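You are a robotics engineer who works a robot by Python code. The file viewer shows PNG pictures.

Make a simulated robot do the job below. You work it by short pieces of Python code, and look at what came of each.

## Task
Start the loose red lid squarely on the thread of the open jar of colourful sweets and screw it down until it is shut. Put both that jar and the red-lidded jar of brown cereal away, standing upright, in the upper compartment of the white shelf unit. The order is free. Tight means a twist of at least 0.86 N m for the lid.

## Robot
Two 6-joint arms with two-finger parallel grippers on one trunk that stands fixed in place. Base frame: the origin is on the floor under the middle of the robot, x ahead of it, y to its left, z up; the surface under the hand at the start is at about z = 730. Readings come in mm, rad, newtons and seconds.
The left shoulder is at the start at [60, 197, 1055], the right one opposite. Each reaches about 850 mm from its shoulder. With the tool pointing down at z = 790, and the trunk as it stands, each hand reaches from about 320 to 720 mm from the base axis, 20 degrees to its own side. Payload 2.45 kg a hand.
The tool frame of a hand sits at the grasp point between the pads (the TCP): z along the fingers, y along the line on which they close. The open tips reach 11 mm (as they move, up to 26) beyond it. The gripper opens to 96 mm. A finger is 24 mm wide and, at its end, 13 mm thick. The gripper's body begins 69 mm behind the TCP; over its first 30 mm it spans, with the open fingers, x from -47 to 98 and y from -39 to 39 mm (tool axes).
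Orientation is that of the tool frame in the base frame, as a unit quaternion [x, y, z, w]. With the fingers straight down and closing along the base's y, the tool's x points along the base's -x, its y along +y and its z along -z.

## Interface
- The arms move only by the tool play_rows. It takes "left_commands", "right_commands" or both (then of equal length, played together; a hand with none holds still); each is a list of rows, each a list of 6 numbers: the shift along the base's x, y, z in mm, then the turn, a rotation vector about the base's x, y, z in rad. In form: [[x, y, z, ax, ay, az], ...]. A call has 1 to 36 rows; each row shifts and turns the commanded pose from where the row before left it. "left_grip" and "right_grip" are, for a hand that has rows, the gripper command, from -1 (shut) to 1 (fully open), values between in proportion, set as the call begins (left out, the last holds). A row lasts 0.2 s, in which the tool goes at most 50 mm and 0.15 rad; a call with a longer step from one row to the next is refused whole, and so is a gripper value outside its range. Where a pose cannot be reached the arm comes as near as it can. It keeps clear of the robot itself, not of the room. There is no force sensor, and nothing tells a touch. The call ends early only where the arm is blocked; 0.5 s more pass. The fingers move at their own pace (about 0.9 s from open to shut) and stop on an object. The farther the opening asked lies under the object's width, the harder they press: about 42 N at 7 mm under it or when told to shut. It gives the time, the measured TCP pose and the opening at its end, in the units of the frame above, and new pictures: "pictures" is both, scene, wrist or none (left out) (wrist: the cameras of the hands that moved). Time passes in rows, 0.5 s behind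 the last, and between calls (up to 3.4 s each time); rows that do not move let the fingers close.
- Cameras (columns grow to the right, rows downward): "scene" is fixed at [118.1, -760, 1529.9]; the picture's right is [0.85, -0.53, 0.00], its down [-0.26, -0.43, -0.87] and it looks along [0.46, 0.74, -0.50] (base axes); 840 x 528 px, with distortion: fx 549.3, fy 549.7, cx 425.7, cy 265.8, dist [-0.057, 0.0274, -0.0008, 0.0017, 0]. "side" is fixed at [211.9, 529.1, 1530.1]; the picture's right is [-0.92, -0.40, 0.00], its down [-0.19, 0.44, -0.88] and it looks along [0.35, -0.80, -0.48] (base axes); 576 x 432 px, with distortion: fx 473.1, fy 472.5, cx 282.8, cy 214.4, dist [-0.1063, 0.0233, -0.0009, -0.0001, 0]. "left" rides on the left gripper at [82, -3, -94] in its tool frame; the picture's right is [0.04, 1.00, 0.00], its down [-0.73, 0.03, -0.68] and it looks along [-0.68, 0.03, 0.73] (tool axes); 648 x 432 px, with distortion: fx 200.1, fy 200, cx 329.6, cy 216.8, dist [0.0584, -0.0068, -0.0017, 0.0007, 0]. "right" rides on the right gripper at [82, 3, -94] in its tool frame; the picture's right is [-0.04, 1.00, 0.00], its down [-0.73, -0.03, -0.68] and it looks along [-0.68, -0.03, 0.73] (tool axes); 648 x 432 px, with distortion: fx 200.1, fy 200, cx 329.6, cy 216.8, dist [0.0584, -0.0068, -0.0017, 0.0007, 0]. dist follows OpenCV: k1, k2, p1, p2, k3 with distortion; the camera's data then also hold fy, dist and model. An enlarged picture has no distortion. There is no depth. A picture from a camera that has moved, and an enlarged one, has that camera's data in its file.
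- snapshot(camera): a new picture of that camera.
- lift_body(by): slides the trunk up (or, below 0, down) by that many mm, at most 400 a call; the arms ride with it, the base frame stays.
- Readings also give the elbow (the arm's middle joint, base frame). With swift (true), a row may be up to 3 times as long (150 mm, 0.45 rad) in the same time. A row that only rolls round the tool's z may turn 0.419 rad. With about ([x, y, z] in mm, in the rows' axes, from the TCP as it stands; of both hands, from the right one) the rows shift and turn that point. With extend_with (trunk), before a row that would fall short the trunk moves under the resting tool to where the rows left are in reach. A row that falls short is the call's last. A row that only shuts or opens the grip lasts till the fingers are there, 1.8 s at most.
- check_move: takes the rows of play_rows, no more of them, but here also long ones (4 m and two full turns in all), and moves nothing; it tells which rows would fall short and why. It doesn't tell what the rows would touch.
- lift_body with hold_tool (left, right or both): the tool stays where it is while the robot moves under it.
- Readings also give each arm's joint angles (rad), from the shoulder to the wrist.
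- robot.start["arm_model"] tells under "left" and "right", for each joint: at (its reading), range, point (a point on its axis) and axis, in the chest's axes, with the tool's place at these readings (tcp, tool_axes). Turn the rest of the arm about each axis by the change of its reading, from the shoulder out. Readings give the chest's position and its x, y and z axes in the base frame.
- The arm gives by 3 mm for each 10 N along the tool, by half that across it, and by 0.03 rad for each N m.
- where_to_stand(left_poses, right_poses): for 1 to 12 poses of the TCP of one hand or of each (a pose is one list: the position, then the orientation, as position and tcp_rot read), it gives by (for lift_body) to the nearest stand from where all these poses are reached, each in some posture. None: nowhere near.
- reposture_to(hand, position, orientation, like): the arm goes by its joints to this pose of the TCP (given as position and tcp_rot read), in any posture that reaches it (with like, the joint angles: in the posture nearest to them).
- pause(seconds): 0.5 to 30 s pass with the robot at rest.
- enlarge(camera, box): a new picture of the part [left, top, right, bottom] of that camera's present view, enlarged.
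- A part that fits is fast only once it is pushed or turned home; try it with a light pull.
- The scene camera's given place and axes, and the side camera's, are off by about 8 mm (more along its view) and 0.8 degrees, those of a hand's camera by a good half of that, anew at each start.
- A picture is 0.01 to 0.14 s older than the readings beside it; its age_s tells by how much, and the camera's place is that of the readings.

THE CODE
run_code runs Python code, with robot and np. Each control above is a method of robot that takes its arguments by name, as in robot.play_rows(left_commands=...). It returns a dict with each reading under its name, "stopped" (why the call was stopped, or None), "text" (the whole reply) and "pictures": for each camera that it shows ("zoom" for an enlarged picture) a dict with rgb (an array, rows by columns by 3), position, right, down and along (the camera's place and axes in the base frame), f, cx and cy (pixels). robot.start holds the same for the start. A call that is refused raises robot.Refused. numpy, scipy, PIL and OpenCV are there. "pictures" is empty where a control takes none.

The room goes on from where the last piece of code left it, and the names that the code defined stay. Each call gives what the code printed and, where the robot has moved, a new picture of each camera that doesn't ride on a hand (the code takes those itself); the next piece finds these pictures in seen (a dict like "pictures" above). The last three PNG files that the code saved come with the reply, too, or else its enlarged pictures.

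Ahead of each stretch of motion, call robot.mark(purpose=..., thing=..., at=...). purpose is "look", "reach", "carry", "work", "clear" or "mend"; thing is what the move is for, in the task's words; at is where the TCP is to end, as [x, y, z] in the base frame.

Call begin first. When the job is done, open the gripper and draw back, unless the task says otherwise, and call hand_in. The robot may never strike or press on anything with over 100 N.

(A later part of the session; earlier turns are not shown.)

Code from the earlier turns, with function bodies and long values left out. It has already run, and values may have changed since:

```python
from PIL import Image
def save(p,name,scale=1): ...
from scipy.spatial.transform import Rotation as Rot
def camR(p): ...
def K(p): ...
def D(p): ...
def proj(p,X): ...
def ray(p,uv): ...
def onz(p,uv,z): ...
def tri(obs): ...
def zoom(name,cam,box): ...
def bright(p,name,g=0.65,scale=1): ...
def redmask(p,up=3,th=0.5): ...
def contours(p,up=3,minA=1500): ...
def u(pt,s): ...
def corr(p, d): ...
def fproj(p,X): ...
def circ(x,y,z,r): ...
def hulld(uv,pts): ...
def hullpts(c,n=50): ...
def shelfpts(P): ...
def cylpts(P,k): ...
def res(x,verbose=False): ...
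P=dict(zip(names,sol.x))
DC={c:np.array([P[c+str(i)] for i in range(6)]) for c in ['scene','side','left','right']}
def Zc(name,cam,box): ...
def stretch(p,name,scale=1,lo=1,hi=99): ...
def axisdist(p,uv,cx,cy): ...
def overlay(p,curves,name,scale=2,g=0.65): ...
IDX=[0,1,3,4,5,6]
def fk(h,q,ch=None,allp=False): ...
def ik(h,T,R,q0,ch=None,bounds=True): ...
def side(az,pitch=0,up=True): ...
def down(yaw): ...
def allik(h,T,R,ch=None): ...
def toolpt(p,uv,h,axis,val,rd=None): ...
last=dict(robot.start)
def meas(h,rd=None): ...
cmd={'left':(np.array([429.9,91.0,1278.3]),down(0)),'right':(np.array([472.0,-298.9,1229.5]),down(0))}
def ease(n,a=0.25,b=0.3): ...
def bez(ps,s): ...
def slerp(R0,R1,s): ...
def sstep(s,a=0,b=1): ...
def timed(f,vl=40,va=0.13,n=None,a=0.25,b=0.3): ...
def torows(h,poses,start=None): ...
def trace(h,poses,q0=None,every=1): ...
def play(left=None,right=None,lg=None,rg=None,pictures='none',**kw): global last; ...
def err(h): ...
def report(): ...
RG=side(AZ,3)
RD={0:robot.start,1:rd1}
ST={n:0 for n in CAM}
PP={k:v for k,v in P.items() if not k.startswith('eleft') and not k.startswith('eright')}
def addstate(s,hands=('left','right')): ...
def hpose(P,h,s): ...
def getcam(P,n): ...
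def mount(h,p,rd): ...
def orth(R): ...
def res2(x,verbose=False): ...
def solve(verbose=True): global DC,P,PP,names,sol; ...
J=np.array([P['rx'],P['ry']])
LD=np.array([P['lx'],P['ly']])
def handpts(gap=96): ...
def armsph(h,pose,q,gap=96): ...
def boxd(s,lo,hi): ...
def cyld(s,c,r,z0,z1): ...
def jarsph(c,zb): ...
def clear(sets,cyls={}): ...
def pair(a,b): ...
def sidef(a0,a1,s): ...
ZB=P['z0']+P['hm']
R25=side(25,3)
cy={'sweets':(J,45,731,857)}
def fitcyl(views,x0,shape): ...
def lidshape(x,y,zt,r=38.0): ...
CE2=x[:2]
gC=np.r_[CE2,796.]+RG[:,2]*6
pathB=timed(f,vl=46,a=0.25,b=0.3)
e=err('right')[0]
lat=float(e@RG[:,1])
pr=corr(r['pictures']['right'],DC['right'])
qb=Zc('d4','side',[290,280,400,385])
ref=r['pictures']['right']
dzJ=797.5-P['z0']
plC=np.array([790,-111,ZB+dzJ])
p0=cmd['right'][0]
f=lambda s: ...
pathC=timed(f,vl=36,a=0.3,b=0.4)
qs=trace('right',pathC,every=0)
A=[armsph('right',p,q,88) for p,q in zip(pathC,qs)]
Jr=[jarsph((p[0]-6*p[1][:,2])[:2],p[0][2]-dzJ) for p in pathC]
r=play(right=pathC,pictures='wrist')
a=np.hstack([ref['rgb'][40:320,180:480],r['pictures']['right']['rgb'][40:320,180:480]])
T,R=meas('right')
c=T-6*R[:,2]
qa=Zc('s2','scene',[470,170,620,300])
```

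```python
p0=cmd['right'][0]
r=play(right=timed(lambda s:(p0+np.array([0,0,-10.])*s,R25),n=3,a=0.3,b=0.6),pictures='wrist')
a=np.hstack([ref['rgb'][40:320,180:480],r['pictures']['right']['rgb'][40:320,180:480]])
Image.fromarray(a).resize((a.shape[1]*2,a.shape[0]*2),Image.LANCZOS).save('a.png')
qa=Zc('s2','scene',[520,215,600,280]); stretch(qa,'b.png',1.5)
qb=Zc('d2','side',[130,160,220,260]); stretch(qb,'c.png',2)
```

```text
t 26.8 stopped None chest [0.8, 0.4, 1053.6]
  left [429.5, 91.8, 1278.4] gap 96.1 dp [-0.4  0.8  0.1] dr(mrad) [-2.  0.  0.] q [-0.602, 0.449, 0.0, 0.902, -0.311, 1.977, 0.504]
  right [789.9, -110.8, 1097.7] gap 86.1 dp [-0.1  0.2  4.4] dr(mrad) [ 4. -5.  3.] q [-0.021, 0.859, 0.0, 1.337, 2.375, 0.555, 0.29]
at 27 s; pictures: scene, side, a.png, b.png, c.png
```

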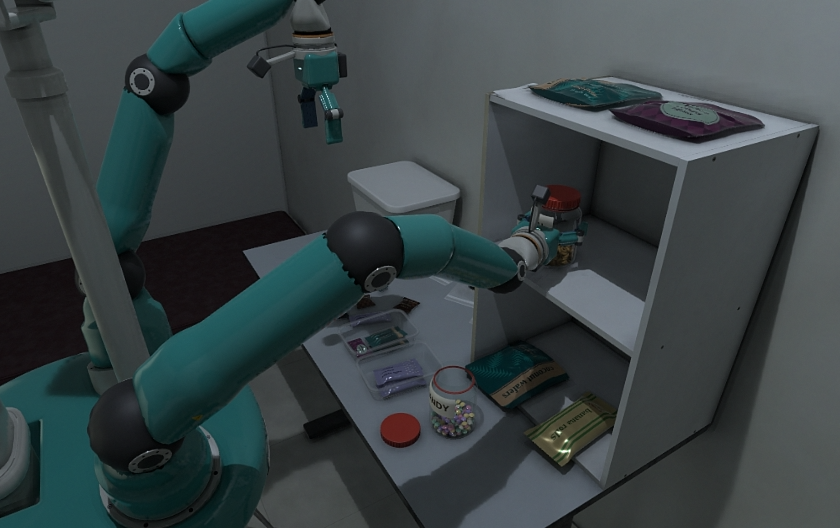

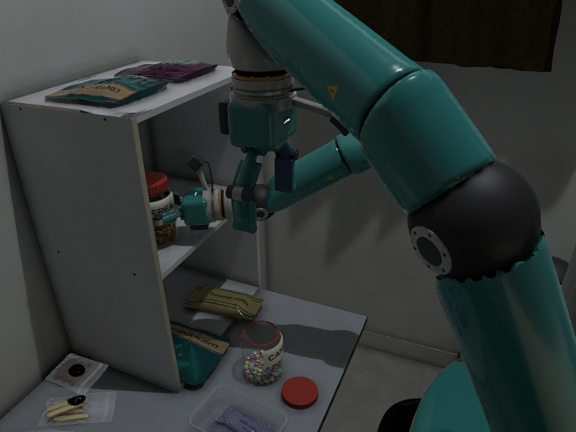

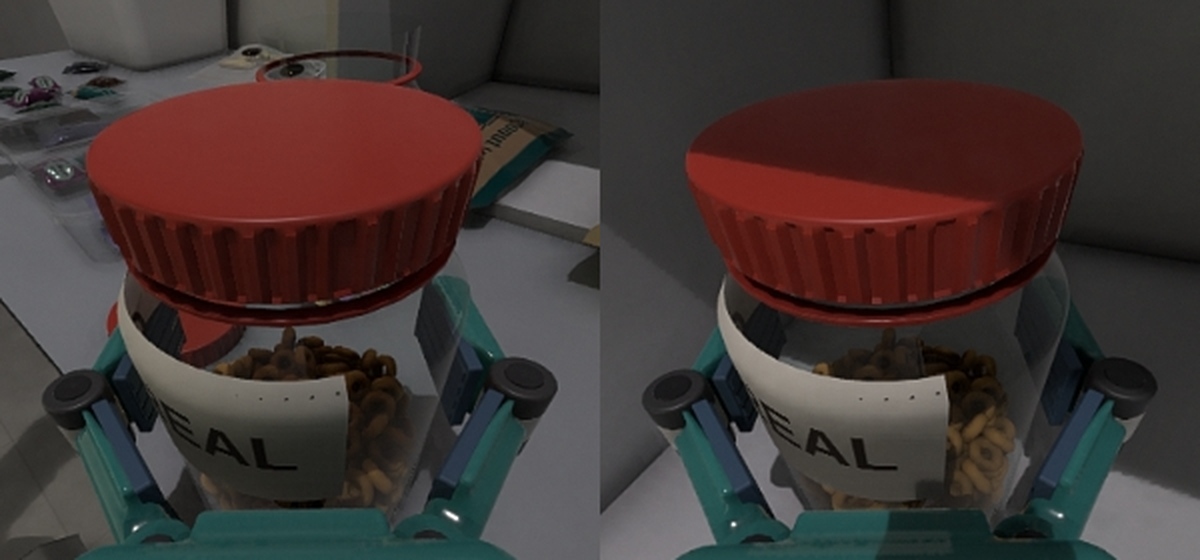

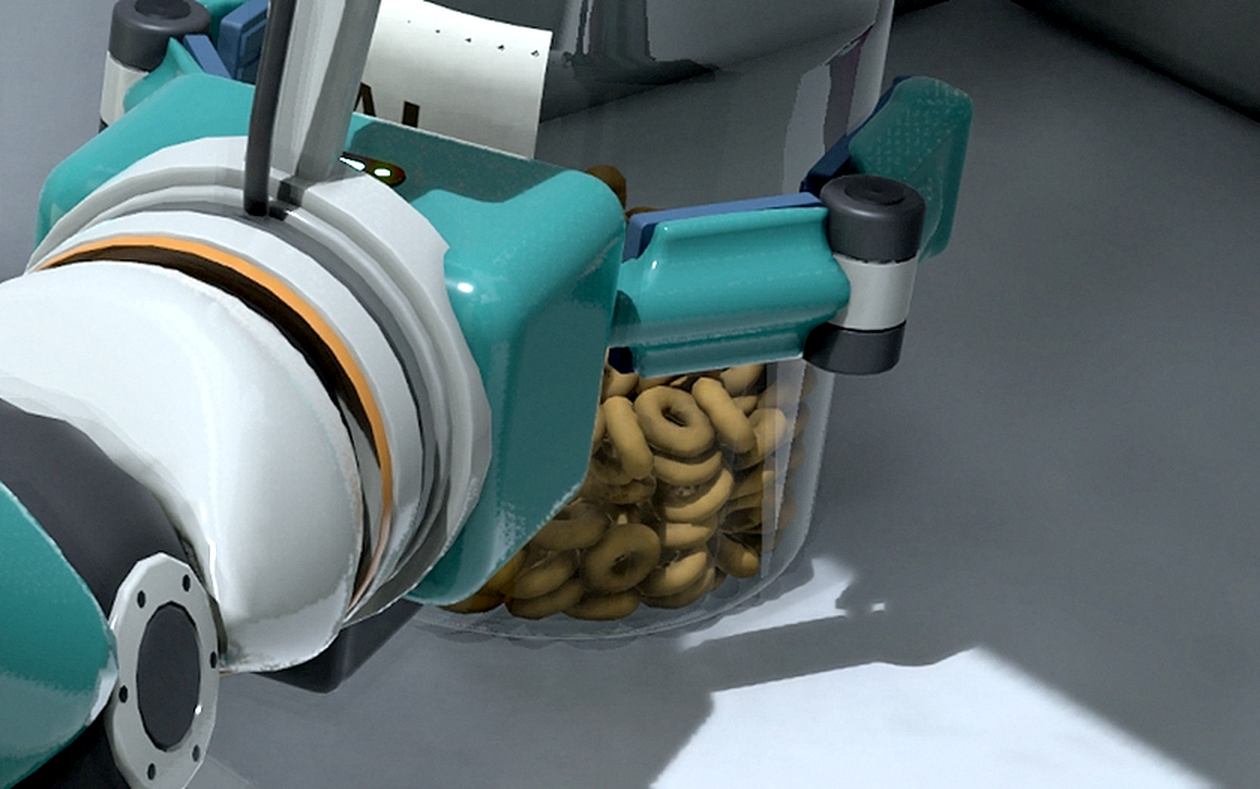

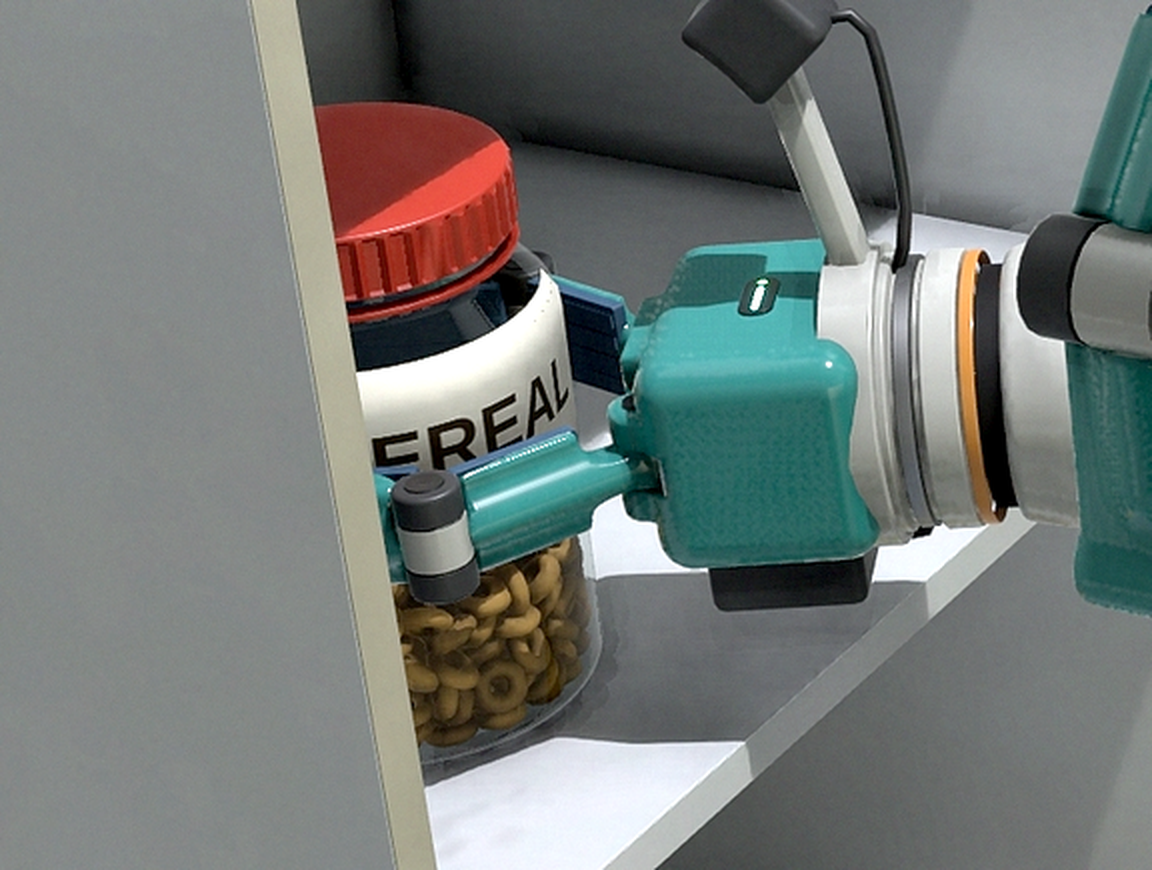

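```python
p0=cmd['right'][0]; h25=np.array([np.cos(np.radians(25)),np.sin(np.radians(25)),0])
out=p0-h25*125+[0,0,10]
robot.mark(purpose='clear',thing='red-lidded jar of brown cereal',at=[float(v) for v in out])
r=play(right=[cmd['right']],rg=1)
assert last['right_finger_gap']>94
r=play(right=timed(lambda s:(p0+(out-p0)*s,R25),n=6,a=0.6,b=0.3),pictures='wrist')
save(r['pictures']['right'],'a.png',2)
# plan
gJ=np.r_[J,795.]+RG[:,2]*3; waitJ=gJ-RG[:,2]*165
YL=0.5; gL=np.r_[LD,752.5]; preL=gL+[0,0,55]
pr0=cmd['right'][0]; pl0=cmd['left'][0]
fr=lambda s:(bez([pr0,pr0+[-90,-45,0],waitJ+[10,-15,230],waitJ+[0,0,70],waitJ],s),sidef(25,45,sstep(s,0.0,0.8)))
fl=lambda s:(bez([pl0,[435,70,1050],preL+[0,30,130],preL],s),down(YL*sstep(s,0.1,0.9)))
pR=timed(fr,vl=46,a=0.2,b=0.35); pL=timed(fl,vl=42,a=0.3,b=0.35); print(len(pR),len(pL))
n=max(len(pR),len(pL)); pR=pR+[pR[-1]]*(n-len(pR)); pL=[cmd['left']]*(n-len(pL))+pL
qr=trace('right',pR,every=4); ql=trace('left',pL,every=4)
Ar=[armsph('right',p,q) for p,q in zip(pR,qr)]; Al=[armsph('left',p,q) for p,q in zip(pL,ql)]
print('R',clear(Ar,cy),'L',clear(Al,cy),'pair',[int(pair(a,b)) for a,b in zip(Ar,Al)])
qg=ik('left',gL,down(YL),ql[-1])[0]; Ag=armsph('left',(gL,down(YL)),qg); print('at lid',clear([Ag],cy),pair(Ag,Ar[-1]),qg)
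```

```text
t 27.6 stopped None chest [1.0, 0.2, 1053.4]
  left [429.7, 91.5, 1278.5] gap 96.1 dp [-0.2  0.5  0.2] dr(mrad) [-2.  0.  0.] q [-0.602, 0.449, 0.0, 0.901, -0.311, 1.979, 0.504]
  right [788.8, -110.2, 1094.9] gap 96.0 dp [-1.2  0.8  1.6] dr(mrad) [-4. -1.  2.] q [-0.021, 0.86, 0.0, 1.34, 2.379, 0.552, 0.279]
t 29.4 stopped None chest [1.1, 0.2, 1053.5]
  left [429.8, 91.4, 1278.3] gap 96.1 dp [-0.1  0.4  0. ] dr(mrad) [-2.  0.  0.] q [-0.602, 0.449, 0.0, 0.901, -0.311, 1.979, 0.504]
  right [675.7, -166.0, 1103.9] gap 96.0 dp [-1.  -2.2  0.6] dr(mrad) [-3. -1.  0.] q [0.089, 0.532, 0.0, 1.885, 2.421, 0.766, 0.136]
13 18
0 [ 665. -170. 1103.] [0.1  0.52 1.93 2.42 0.79 0.13] dq 0.04 err 0.0 elb [ 255. -310. 1305.] wr [ 465. -263. 1114.]
4 [ 536. -224. 1044.] [0.45 0.41 2.27 1.99 1.11 0.13] dq 0.13 err 0.0 elb [ 211. -366. 1305.] wr [ 353. -348. 1055.]
8 [ 458. -245.  906.] [ 0.78  0.77  2.22  1.58  1.27 -0.09] dq 0.12 err 0.0 elb [ 243. -442. 1196.] wr [ 300. -400.  917.]
12 [ 446. -244.  803.] [ 0.87  1.07  2.03  1.52  1.28 -0.22] dq 0.02 err 0.0 elb [ 260. -465. 1094.] wr [ 290. -400.  815.]
16 [ 446. -244.  803.] [ 0.87  1.07  2.03  1.52  1.28 -0.22] dq 0.0 err 0.0 elb [ 260. -465. 1094.] wr [ 290. -400.  815.]
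17 [ 446. -244.  803.] [ 0.87  1.07  2.03  1.52  1.28 -0.22] dq 0.0 err 0.0 elb [ 260. -465. 1094.] wr [ 290. -400.  815.]
0 [ 430.   90. 1273.] [-0.6   0.43  0.95 -0.31  1.94  0.51] dq 0.05 err 0.0 elb [ 203.  205. 1360.] wr [ 430.   90. 1494.]
4 [ 435.   68. 1160.] [-0.56  0.38  1.44 -0.3   1.51  0.62] dq 0.13 err 0.0 elb [ 193.  222. 1364.] wr [ 435.   68. 1381.]
8 [ 445.   10. 1026.] [-0.56  0.56  1.67 -0.33  1.12  0.95] dq 0.09 err 0.0 elb [ 237.  184. 1341.] wr [ 446.   10. 1247.]
12 [457. -59. 906.] [-0.59  0.87  1.63 -0.38  0.87  1.32] dq 0.08 err 0.0 elb [ 292.  116. 1285.] wr [ 457.  -59. 1128.]
16 [461. -98. 812.] [-0.59  1.12  1.53 -0.43  0.74  1.45] dq 0.04 err 0.0 elb [ 323.   69. 1222.] wr [ 461.  -98. 1034.]
17 [461. -99. 808.] [-0.59  1.13  1.52 -0.44  0.74  1.46] dq 0.01 err 0.0 elb [ 325.   68. 1219.] wr [ 461.  -99. 1029.]
R {'table': 29, 'board': 61} L {'table': 65, 'tray': 29, 'sweets': 12} pair [267, 253, 237, 225, 213, 200, 191, 184, 180, 177, 169, 155, 131, 106, 88, 78, 75, 74]
at lid {'table': 10, 'tray': 13, 'sweets': 13} 56.79526719799716 [-0.56  1.25  0.    1.49 -0.5   0.65  1.5 ]
at 29 s; pictures: scene, side, a.png
```

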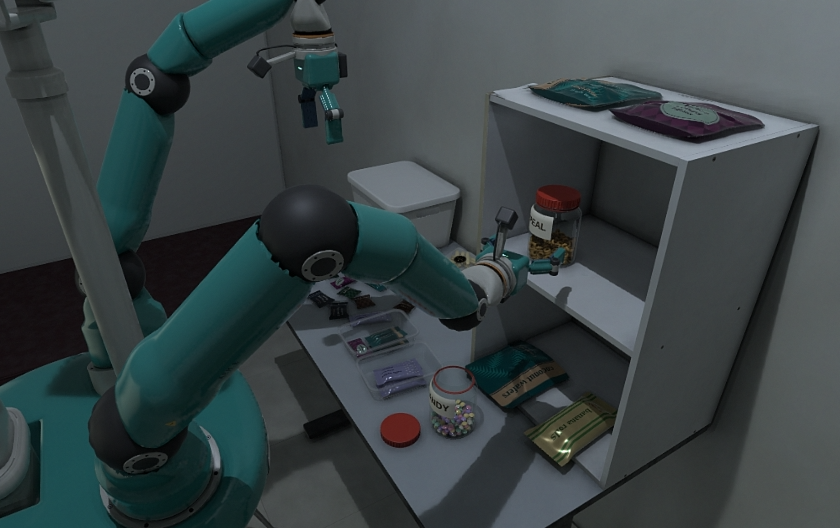

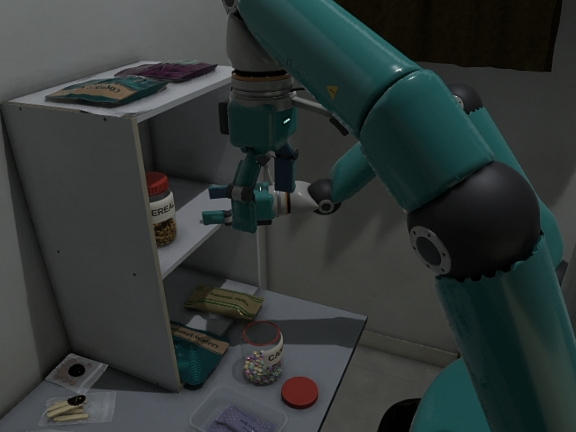

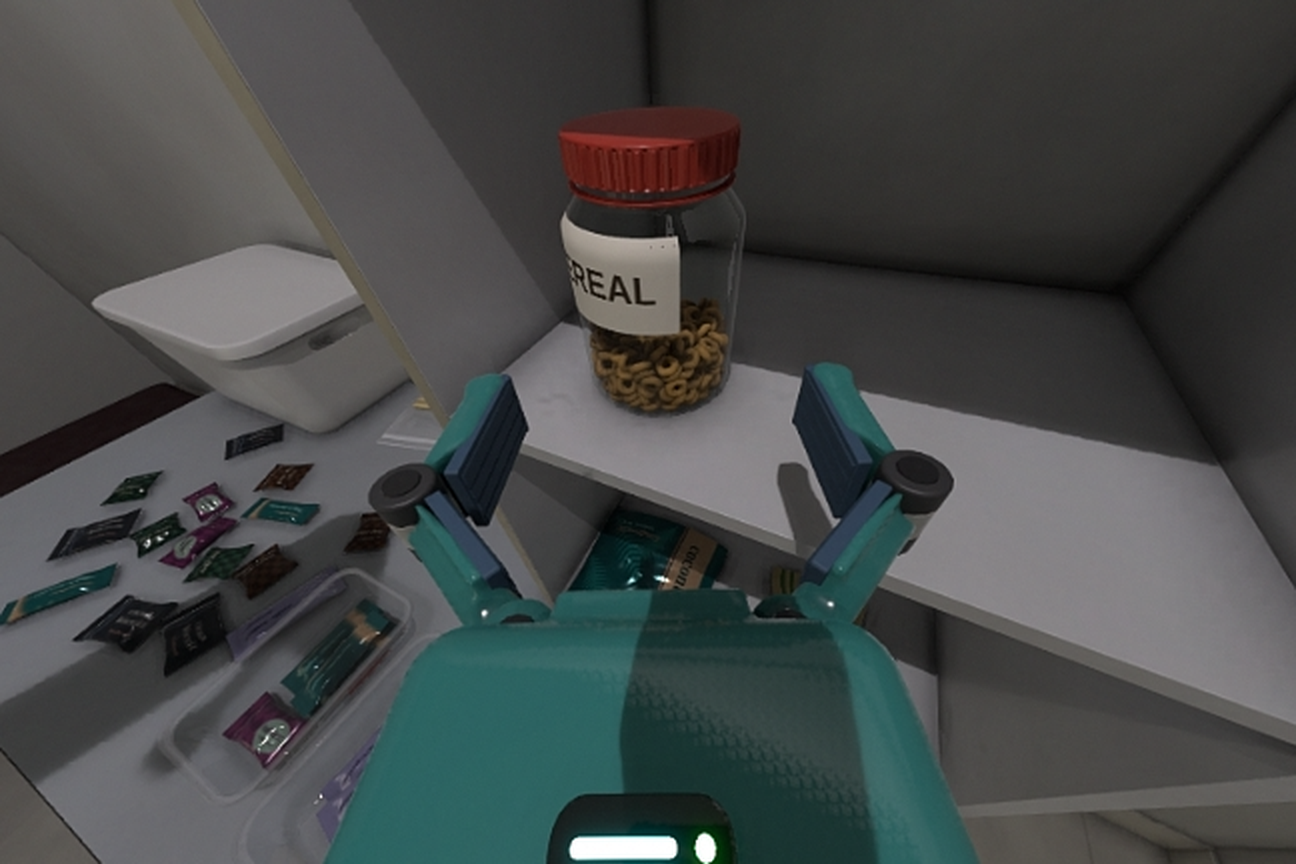

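```python
YL=0.4
pL=timed(fl,vl=42,a=0.3,b=0.35); pR=timed(fr,n=16,a=0.2,b=0.35)
ql=trace('left',pL,every=0); Al=[armsph('left',p,q,90) for p,q in zip(pL,ql)]; print(len(pL),clear(Al,cy))
robot.mark(purpose='reach',thing='loose red lid',at=[float(v) for v in gL])
r=play(left=pL,right=pR,lg=0.87,pictures='wrist'); RD[2]=last
pl=corr(r['pictures']['left'],DC['left']); pr=corr(r['pictures']['right'],DC['right'])
cur=[circ(*LD,P['z0']+14.2,37.2),circ(*J,P['rz'],37.6),circ(*J,856.9,34.5)]
overlay(pl,cur,'a.png'); overlay(pr,cur,'b.png')
```

```text
17 {'table': 63, 'tray': 28, 'sweets': 18}
t 33.6 stopped None chest [1.0, 0.2, 1053.5]
  left [459.7, -95.2, 830.1] gap 90.0 dp [-1.4  4.2 22.6] dr(mrad) [2. 0. 3.] q [-0.602, 1.077, 0.0, 1.543, -0.419, 0.771, 1.342]
  right [445.8, -244.1, 804.8] gap 96.0 dp [-0.2 -0.2  1.3] dr(mrad) [-1. -1.  0.] q [0.871, 1.066, 0.0, 2.039, 1.518, 1.278, -0.218]
at 34 s; pictures: scene, side, a.png, b.png
```

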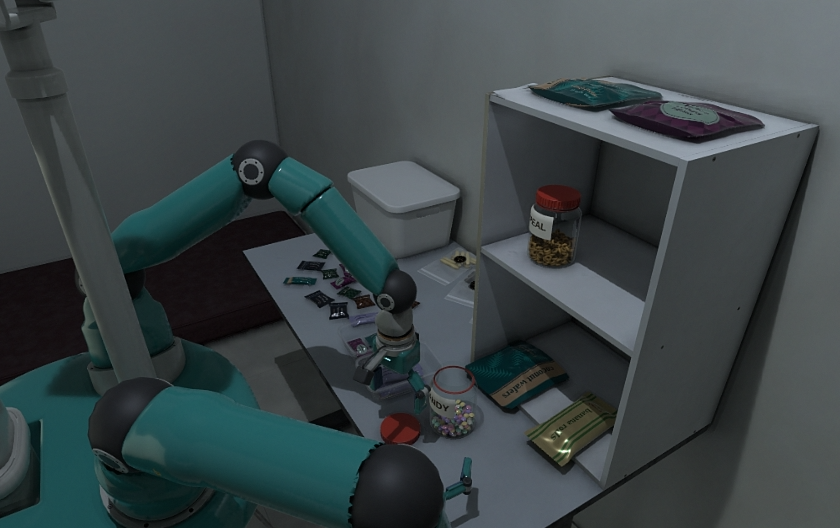

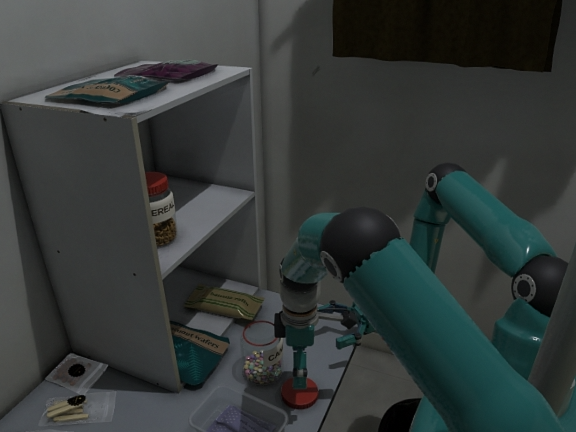

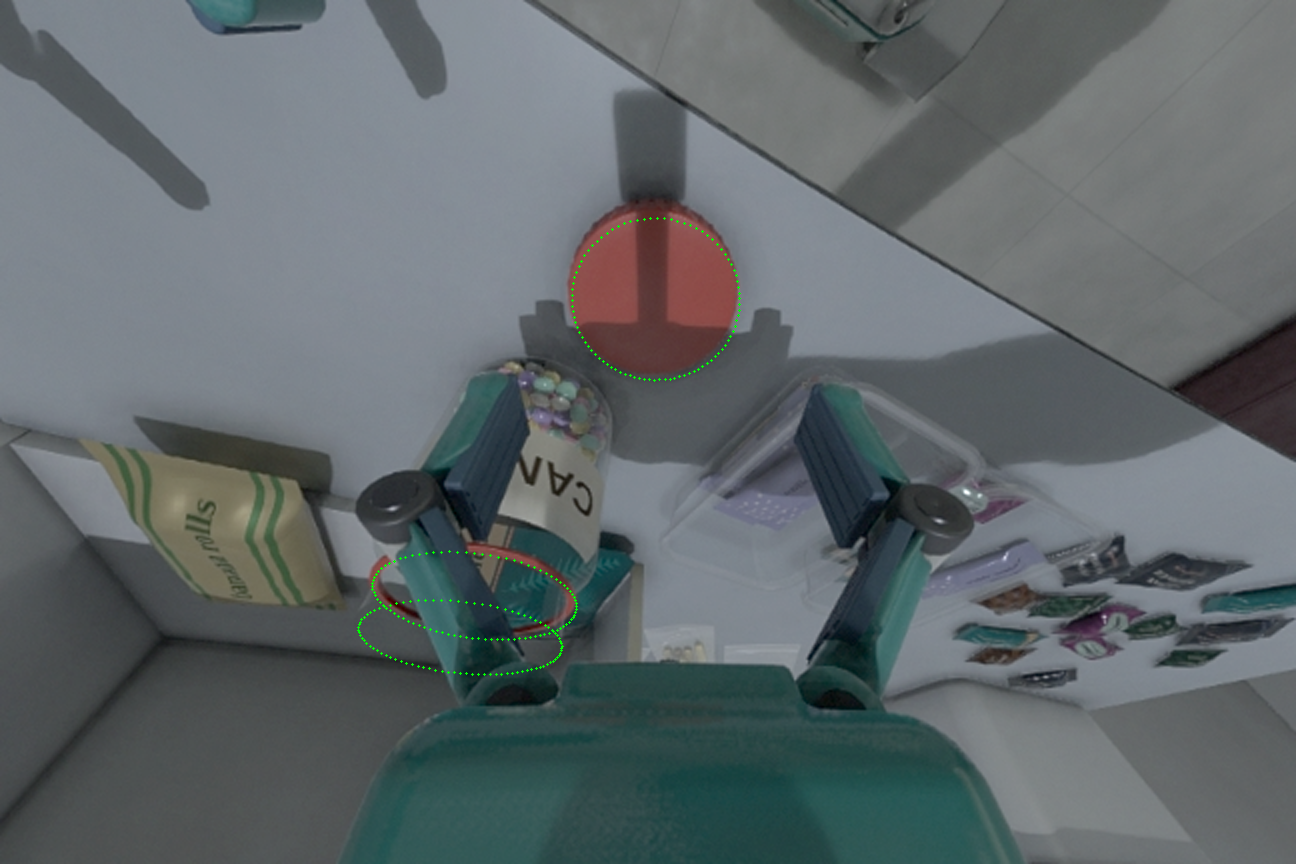

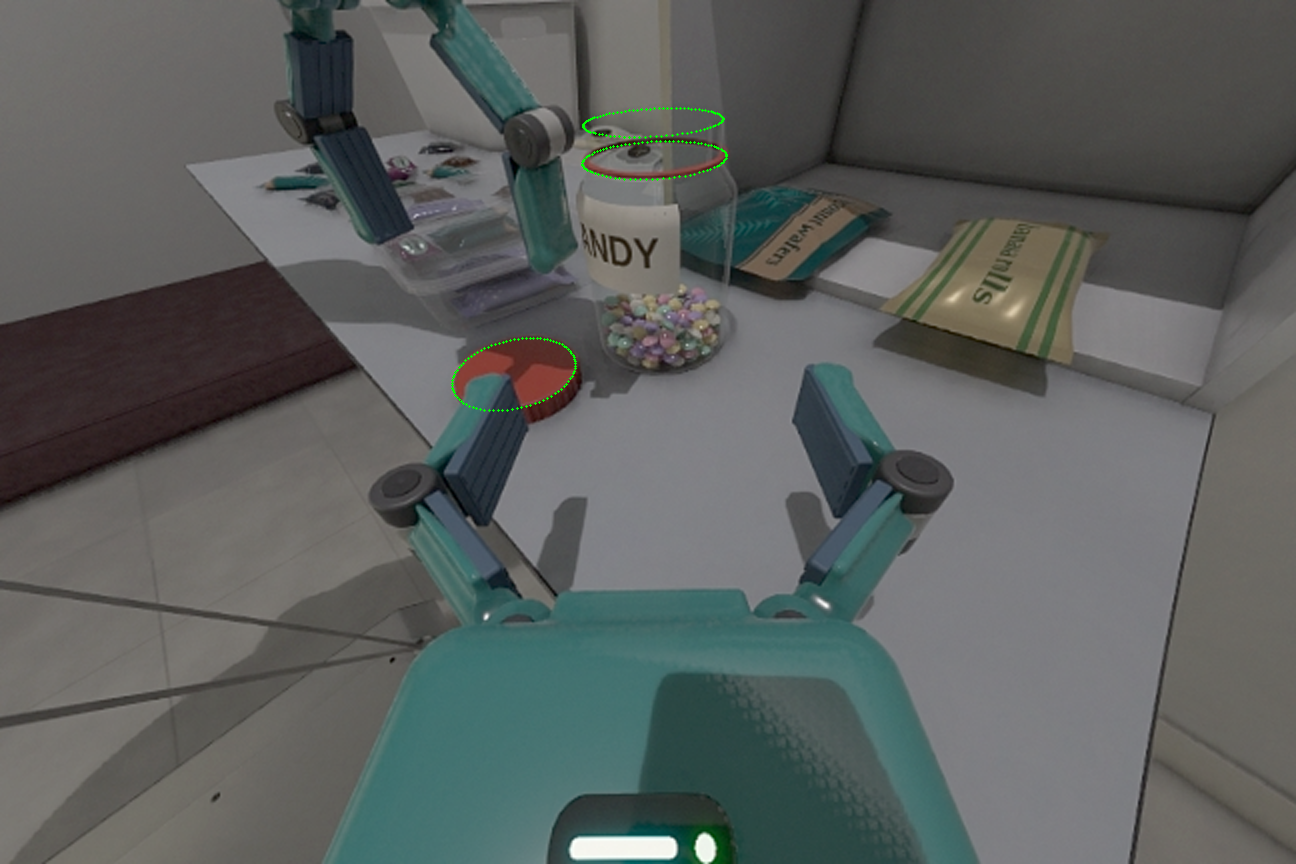

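```python
print(last['text'])
r=robot.snapshot(camera='left'); print(r['text']); print({k:v for k,v in r['pictures']['left'].items() if k!='rgb'})
pl=corr(r['pictures']['left'],DC['left']); overlay(pl,cur,'a.png')
print([p[0].round(0) for p in pL[-5:]])
```

```text
time_s: 33.6
left_position: [459.7, -95.2, 830.1]
left_tcp_rot: [-0.2, 0.98, 0.001, 0.0]
left_finger_gap: 90.0
left_joint angles: [-0.602, 1.077, 0.0, 1.543, -0.419, 0.771, 1.342]
left_elbow: [316.0, 73.9, 1235.8]
left hand out of reach, approached as far as the arm can: row 16 (row 16: the arm would meet the robot's body; short by 15.0 mm and 0.0 rad)
right_position: [445.8, -244.1, 804.8]
right_tcp_rot: [0.67, 0.278, 0.636, -0.263]
right_finger_gap: 96.0
right_joint angles: [0.871, 1.066, 0.0, 2.039, 1.518, 1.278, -0.218]
right_elbow: [257.5, -465.8, 1095.6]
left joints allow a turn about the tool's z of: [4.189, -1.571]
right joints allow a turn about the tool's z of: [3.142, -2.793]
trunk travel left (down, up): [-530.0, 60.0]
chest position: [1.0, 0.2, 1053.5]
chest axes: [[1.0, 0.0, -0.0006], [0.0, 1.0, 0.0], [0.0006, 0.0, 1.0]]
taken
{'position': array([ 384.7, -131.4,  922.8]), 'right': array([-0.43,  0.9 , -0.  ]), 'down': array([0.66, 0.32, 0.68]), 'along': array([ 0.61,  0.29, -0.73]), 'f': 200.1, 'cx': 329.6, 'cy': 216.8, 'fy': 200.0, 'dist': array([ 0.06, -0.01, -0.  ,  0.  ,  0.  ]), 'model': 'radial', 'age_s': 0.053}
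[array([459., -72., 881.]), array([460., -85., 852.]), array([461., -94., 828.]), array([461., -98., 813.]), array([461., -99., 808.])]
at 34 s; pictures: a.png
```

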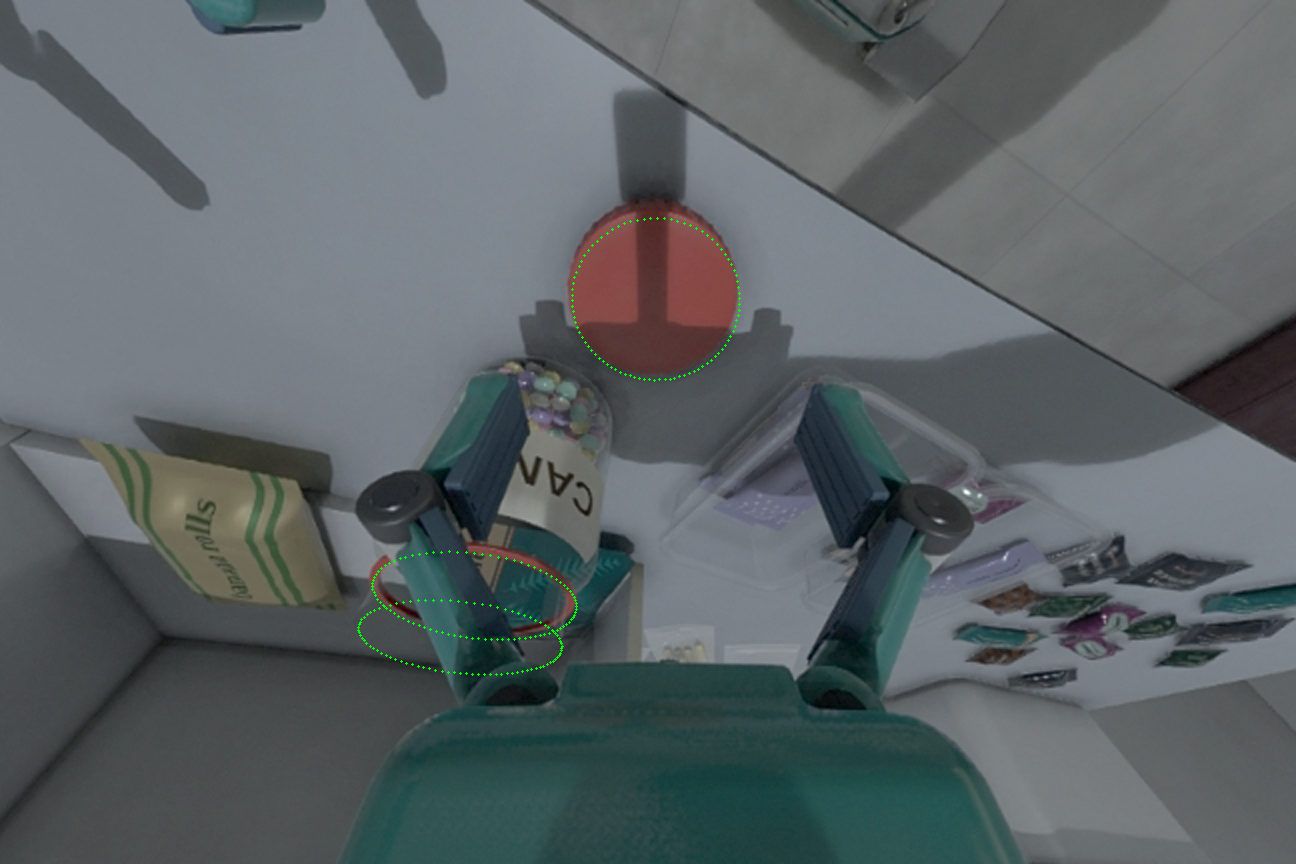

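```python
print(pL[14][0],pL[15][0])
cmd['left']=(np.array([460.5,-94.5,828.5]),down(YL))
def chk(h,poses,**kw):
    t=robot.check_move(**{h+'_commands':torows(h,poses)},**kw)['text']; print(t)
p0=cmd['left'][0]
chk('left',[(p0+(gL-p0)*s,down(YL)) for s in np.linspace(0.1,1,10)])
def pq(p,R): return [float(v) for v in np.r_[p,Rot.from_matrix(R).as_quat()]]
top=np.r_[J,866.]
for ps in [[pq(gL,down(YL))],[pq(top,down(y)) for y in(2.1,0,-2,-3.5)],[pq(gL,down(YL)),pq(top,down(2.1))]]:
    print(robot.where_to_stand(left_poses=ps)['text'])
for yaw in [0,0.8,1.2,-0.4]:
    print(yaw); chk('left',[(p0,down(yaw))]+[(p0+(gL-p0)*s,down(yaw)) for s in np.linspace(0.1,1,10)])
```

```text
[460.85 -93.75 828.07] [461.05 -98.14 812.78]
left hand would fall short: row 1, 2, 3, 4, 5, 6, 7, 8, 9, 10 (row 1: the arm would meet the robot's body; short by 5.0 mm and 0.0 rad; the last pose is in reach with the trunk moved by -150.0 mm; with extend_with the robot looks for a place from which the rows are in reach)
by: -200.0
by: None
by: None
0
left hand would fall short: row 2, 3, 4, 5, 6, 7, 8, 9, 10, 11 (row 2: the arm would meet the robot's body; short by 4.0 mm and 0.0 rad; the last pose is in reach with the trunk moved by -150.0 mm; with extend_with the robot looks for a place from which the rows are in reach)
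0.8
left hand would fall short: row 2, 3, 4, 5, 6, 7, 8, 9, 10, 11 (row 2: the arm would meet the robot's body; short by 6.0 mm and 0.0 rad; the last pose is in reach with the trunk moved by -150.0 mm; with extend_with the robot looks for a place from which the rows are in reach)
1.2
left hand would fall short: row 3, 4, 5, 6, 7, 8, 9, 10, 11 (row 3: the arm would meet the robot's body; short by 10.0 mm and 0.0 rad; the last pose is in reach with the trunk moved by -150.0 mm; with extend_with the robot looks for a place from which the rows are in reach)
-0.4
left hand would fall short: row 3, 4, 5, 6, 7, 8, 9, 10, 11 (row 3: the arm would meet the robot's body; short by 8.0 mm and 0.0 rad; the last pose is in reach with the trunk moved by -150.0 mm; with extend_with the robot looks for a place from which the rows are in reach)
at 34 s; pictures: scene, side
```

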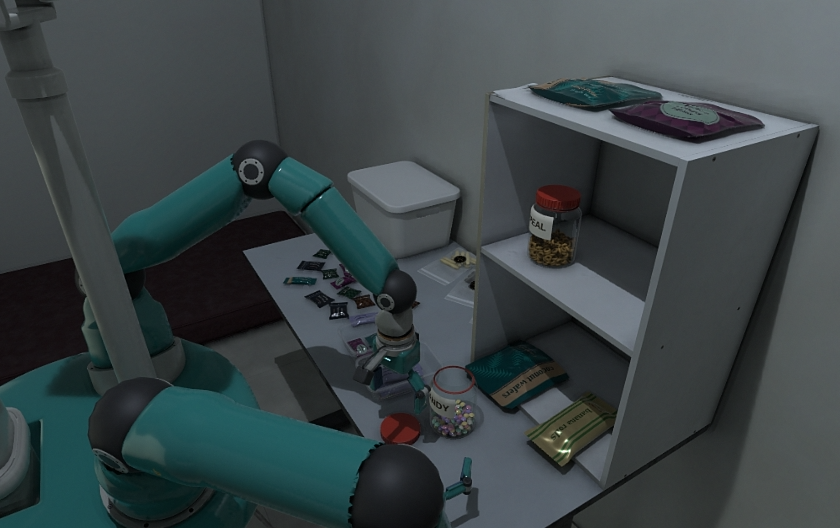

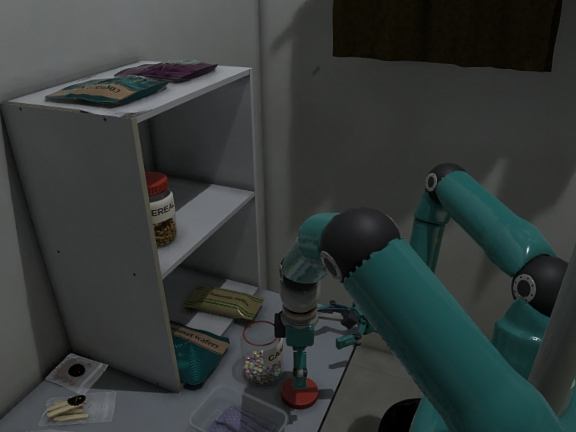

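```python
def ok(h,poses):
    t=robot.check_move(**{h+'_commands':torows(h,poses)})['text']; return 'every row' in t,t
p0=cmd['left'][0]
def leftok(T):
    mid=np.array([455,-60,max(T[2],900)+30.])
    return ok('left',[(p0+[0,10,40],down(YL)),(mid,down(YL)),(np.array(T,float),down(YL))])[0]
for (x,y) in [(461,-99),(461,-110),(480,-110),(500,-110),(520,-110),(500,-90),(480,-130),(560,-130)]:
    s=''
    for z in [830,850,870,890,920,950,980,1010,1040,1070]:
        s+=f' {z}:'+('Y' if leftok((x,y,z)) else '-')
    print((x,y),s)
```

```text
(461, -99)  830:- 850:Y 870:Y 890:Y 920:Y 950:Y 980:Y 1010:Y 1040:Y 1070:-
(461, -110)  830:- 850:- 870:- 890:- 920:- 950:- 980:- 1010:- 1040:- 1070:-
(480, -110)  830:- 850:- 870:- 890:- 920:- 950:- 980:- 1010:- 1040:- 1070:-
(500, -110)  830:- 850:- 870:- 890:- 920:- 950:- 980:- 1010:- 1040:- 1070:-
(520, -110)  830:- 850:- 870:- 890:Y 920:- 950:- 980:- 1010:- 1040:- 1070:-
(500, -90)  830:Y 850:Y 870:Y 890:Y 920:Y 950:Y 980:Y 1010:Y 1040:Y 1070:Y
(480, -130)  830:- 850:- 870:- 890:- 920:- 950:- 980:- 1010:- 1040:- 1070:-
(560, -130)  830:- 850:- 870:- 890:- 920:- 950:- 980:- 1010:- 1040:- 1070:-
at 34 s; pictures: scene, side
```

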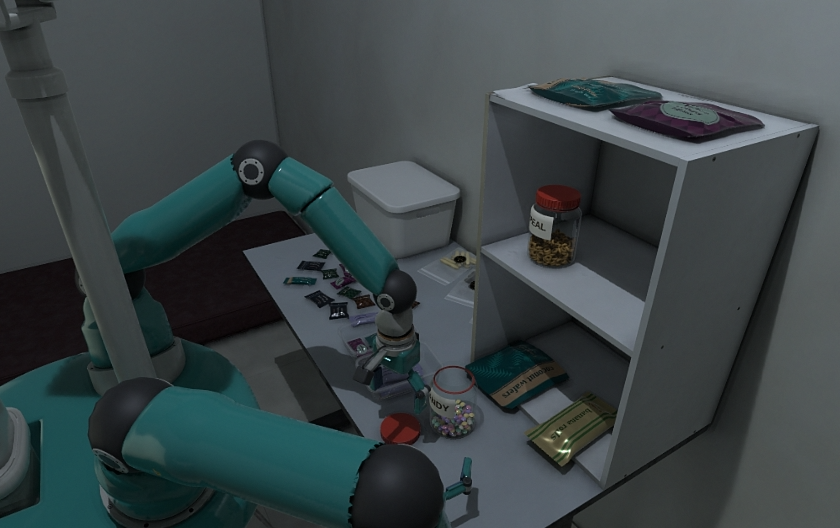

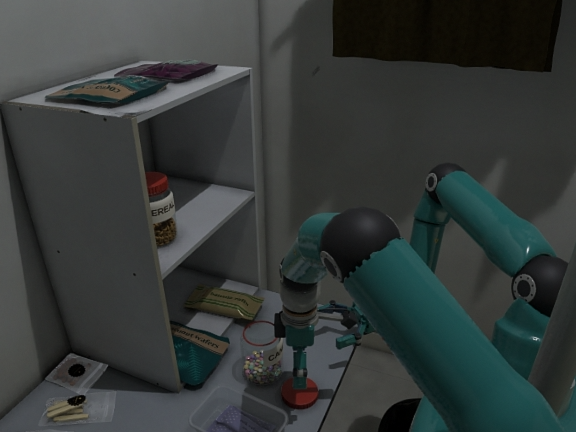

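```python
q0=last['left_joint angles']
for x in [461,500]:
  for z in [830,870,900,930,960,1000,1040]:
    lo,hi=-135.,-70.
    for _ in range(6):
        m=(lo+hi)/2
        if leftok((x,m,z)): hi=m
        else: lo=m
    q=ik('left',np.array([x,hi,z]),down(YL),q0)[0]
    print(x,z,round(hi,1),q[[0,1,3]].round(3))
mid=np.array([455,-60,950.])
for T in [(461,-112,900),(461,-112,950),(560,-130,880)]:
    print(T,ok('left',[(p0+[0,10,40],down(YL)),(mid,down(YL)),(np.array(T,float),down(YL))])[1])
```

```text
461 830 -97.4 [-0.6   1.09  1.53]
461 870 -100.5 [-0.63  1.02  1.51]
461 900 -102.5 [-0.65  0.97  1.49]
461 930 -103.5 [-0.67  0.93  1.46]
461 960 -104.5 [-0.69  0.89  1.42]
461 1000 -103.5 [-0.7   0.85  1.36]
461 1040 -100.5 [-0.72  0.81  1.28]
500 830 -105.5 [-0.57  1.17  1.32]
500 870 -107.6 [-0.6   1.1   1.31]
500 900 -107.6 [-0.61  1.06  1.29]
500 930 -107.6 [-0.63  1.02  1.26]
500 960 -106.6 [-0.64  0.98  1.22]
500 1000 -103.5 [-0.66  0.94  1.16]
500 1040 -98.4 [-0.67  0.91  1.08]
(461, -112, 900) left hand would fall short: row 3 (row 3: the arm would meet the robot's body; short by 16.0 mm and 0.0 rad; no clear posture reaches the last pose from here; it does with the tool turned by [-0.244, -0.105, 0.0] rad about the base axes; with extend_with the robot looks for a place from which the rows are in reach)
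(461, -112, 950) left hand would fall short: row 3 (row 3: the arm would meet the robot's body; short by 10.0 mm and 0.0 rad; no clear posture reaches the last pose from here; it does with the tool turned by [-0.244, -0.105, 0.0] rad about the base axes; with extend_with the robot looks for a place from which the rows are in reach)
(560, -130, 880) left hand would fall short: row 3 (row 3: the arm would meet the robot's body; short by 43.0 mm and 0.0 rad; no clear posture reaches the last pose from here; it does with the tool turned by [-0.244, -0.105, 0.0] rad about the base axes; with extend_with the robot looks for a place from which the rows are in reach)
at 34 s; pictures: scene, side
```

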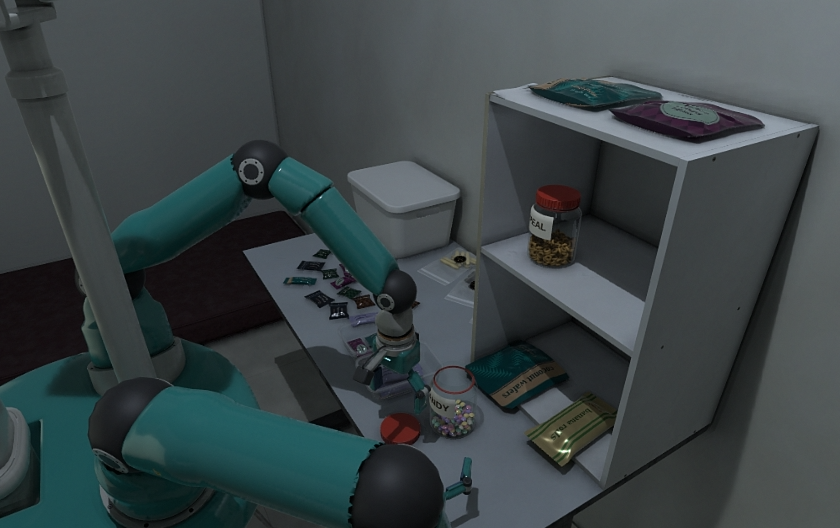

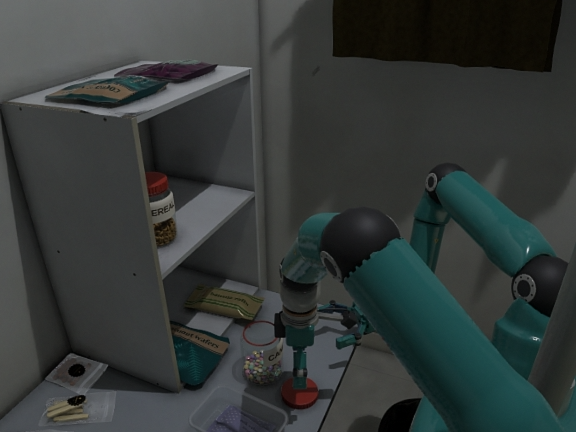

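```python
d=150; ch=np.array(last['chest position'])-[0,0,d]
q=np.array(last['right_joint angles'])
for nm,T,az in [('wait',waitJ,45),('jar',gJ,45),('work45',(478,-86,795),45),('work55',(478,-86,795),55),('work65',(478,-86,795),65),('up',(500,-150,950),50),('up2',(560,-260,1100),35),('front',(650,-300,1118),25),('shelf25',(780,-250,1097),25),('shelf20',(780,-262,1097),20)]:
    q,e=ik('right',np.array(T,float),side(az,3),q,ch); pts=fk('right',q,ch,True)[2]
    print(nm,q[IDX].round(2),round(e,3),'elb',pts[3].round(0),'wr',pts[5].round(0), robot.where_to_stand(right_poses=[pq(np.array(T,float)+[0,0,d],side(az,3))])['text'])
for T in [(478,-86,866),(478,-86,905)]:
    for yaw in [1.9,0,-2,-3.8]:
        q,e=ik('left',np.array(T,float),down(yaw),[-0.6,0.9,0,1.3,-0.3,1.2,0.7+yaw],ch); print(T,yaw,q[IDX].round(2),round(e,3))
```

```text
wait [ 0.77  0.61  2.31  1.56  1.27 -0.02] 0.0 elb [ 218. -428. 1092.] wr [ 290. -400.  815.] by: 0.0
jar [ 0.32  0.8   2.11  2.01  1.17 -0.04] 0.0 elb [ 312. -347. 1071.] wr [ 406. -284.  806.] by: 0.0
work45 [ 0.29  0.79  2.44  2.14  1.32 -0.34] 0.0 elb [ 313. -339. 1077.] wr [ 322. -242.  807.] by: 0.0
work55 [ 0.33  0.77  2.32  1.88  1.22 -0.16] 0.0 elb [ 306. -350. 1078.] wr [ 351. -267.  807.] by: 0.0
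work65 [0.35 0.78 2.19 1.62 1.19 0.03] 0.0 elb [ 305. -354. 1075.] wr [ 384. -287.  807.] by: 0.0
up [0.31 0.27 2.28 1.75 1.07 0.38] 0.0 elb [ 179. -340. 1186.] wr [ 358. -320.  962.] by: -100.0
up2 [0.33 0.07 1.88 1.57 0.86 0.99] 0.0 elb [ 115. -328. 1210.] wr [ 379. -387. 1112.] by: 0.0
front [0.27 0.25 1.57 1.58 0.65 1.09] 0.0 elb [ 175. -335. 1190.] wr [ 449. -394. 1130.] by: 0.0
shelf25 [0.13 0.67 1.02 1.39 0.53 1.35] 0.0 elb [ 295. -308. 1120.] wr [ 579. -344. 1109.] by: 0.0
shelf20 [0.12 0.64 1.08 1.5  0.43 1.24] 0.0 elb [ 287. -308. 1128.] wr [ 572. -338. 1109.] by: 0.0
(478, -86, 866) 1.9 [-0.67  0.84  1.3  -0.29  1.24  2.69] 0.0
(478, -86, 866) 0 [-0.67  0.84  1.3  -0.29  1.24  0.79] 0.0
(478, -86, 866) -2 [-0.67  0.84  1.3  -0.29  1.24 -1.21] 0.0
(478, -86, 866) -3.8 [-0.67  0.84  1.31 -0.29  1.24 -3.  ] 0.003
(478, -86, 905) 1.9 [-0.69  0.82  1.21 -0.27  1.35  2.68] 0.0
(478, -86, 905) 0 [-0.69  0.82  1.21 -0.27  1.35  0.78] 0.0
(478, -86, 905) -2 [-0.69  0.82  1.21 -0.27  1.35 -1.22] 0.0
(478, -86, 905) -3.8 [-0.69  0.81  1.22 -0.28  1.35 -3.  ] 0.016
at 34 s; pictures: scene, side
```

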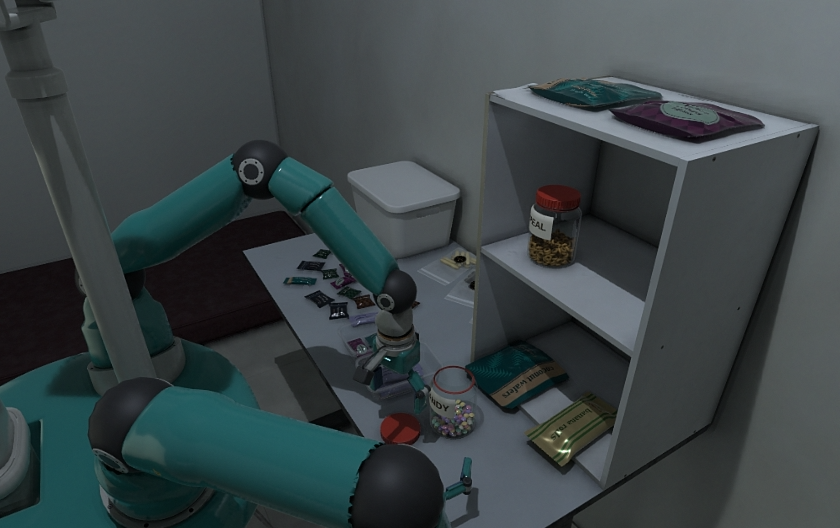

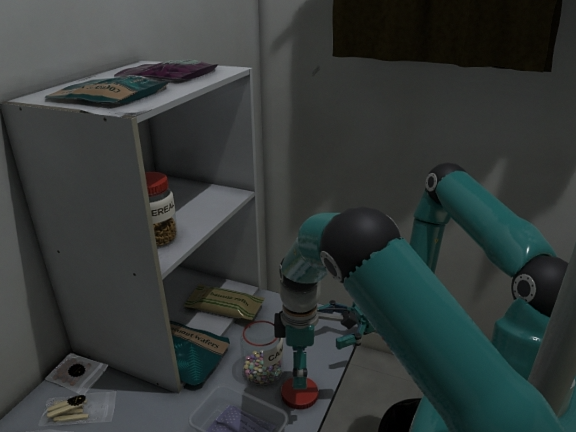

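```python
qa=Zc('l2_lid','left',[250,85,410,200]); qb=Zc('r2_j','right',[120,0,400,220]); qc=Zc('l2_w','left',[0,160,330,340])
for n in ['l2_lid','r2_j','l2_w']: ST[n]=2
addstate(2); P.update({k:v for k,v in PP.items() if k not in P})
overlay(getcam(P,'l2_lid'),cur,'a.png'); overlay(getcam(P,'r2_j'),cur,'b.png'); overlay(getcam(P,'l2_w'),cur,'c.png')
```

```text
at 34 s; pictures: a.png, b.png, c.png
```

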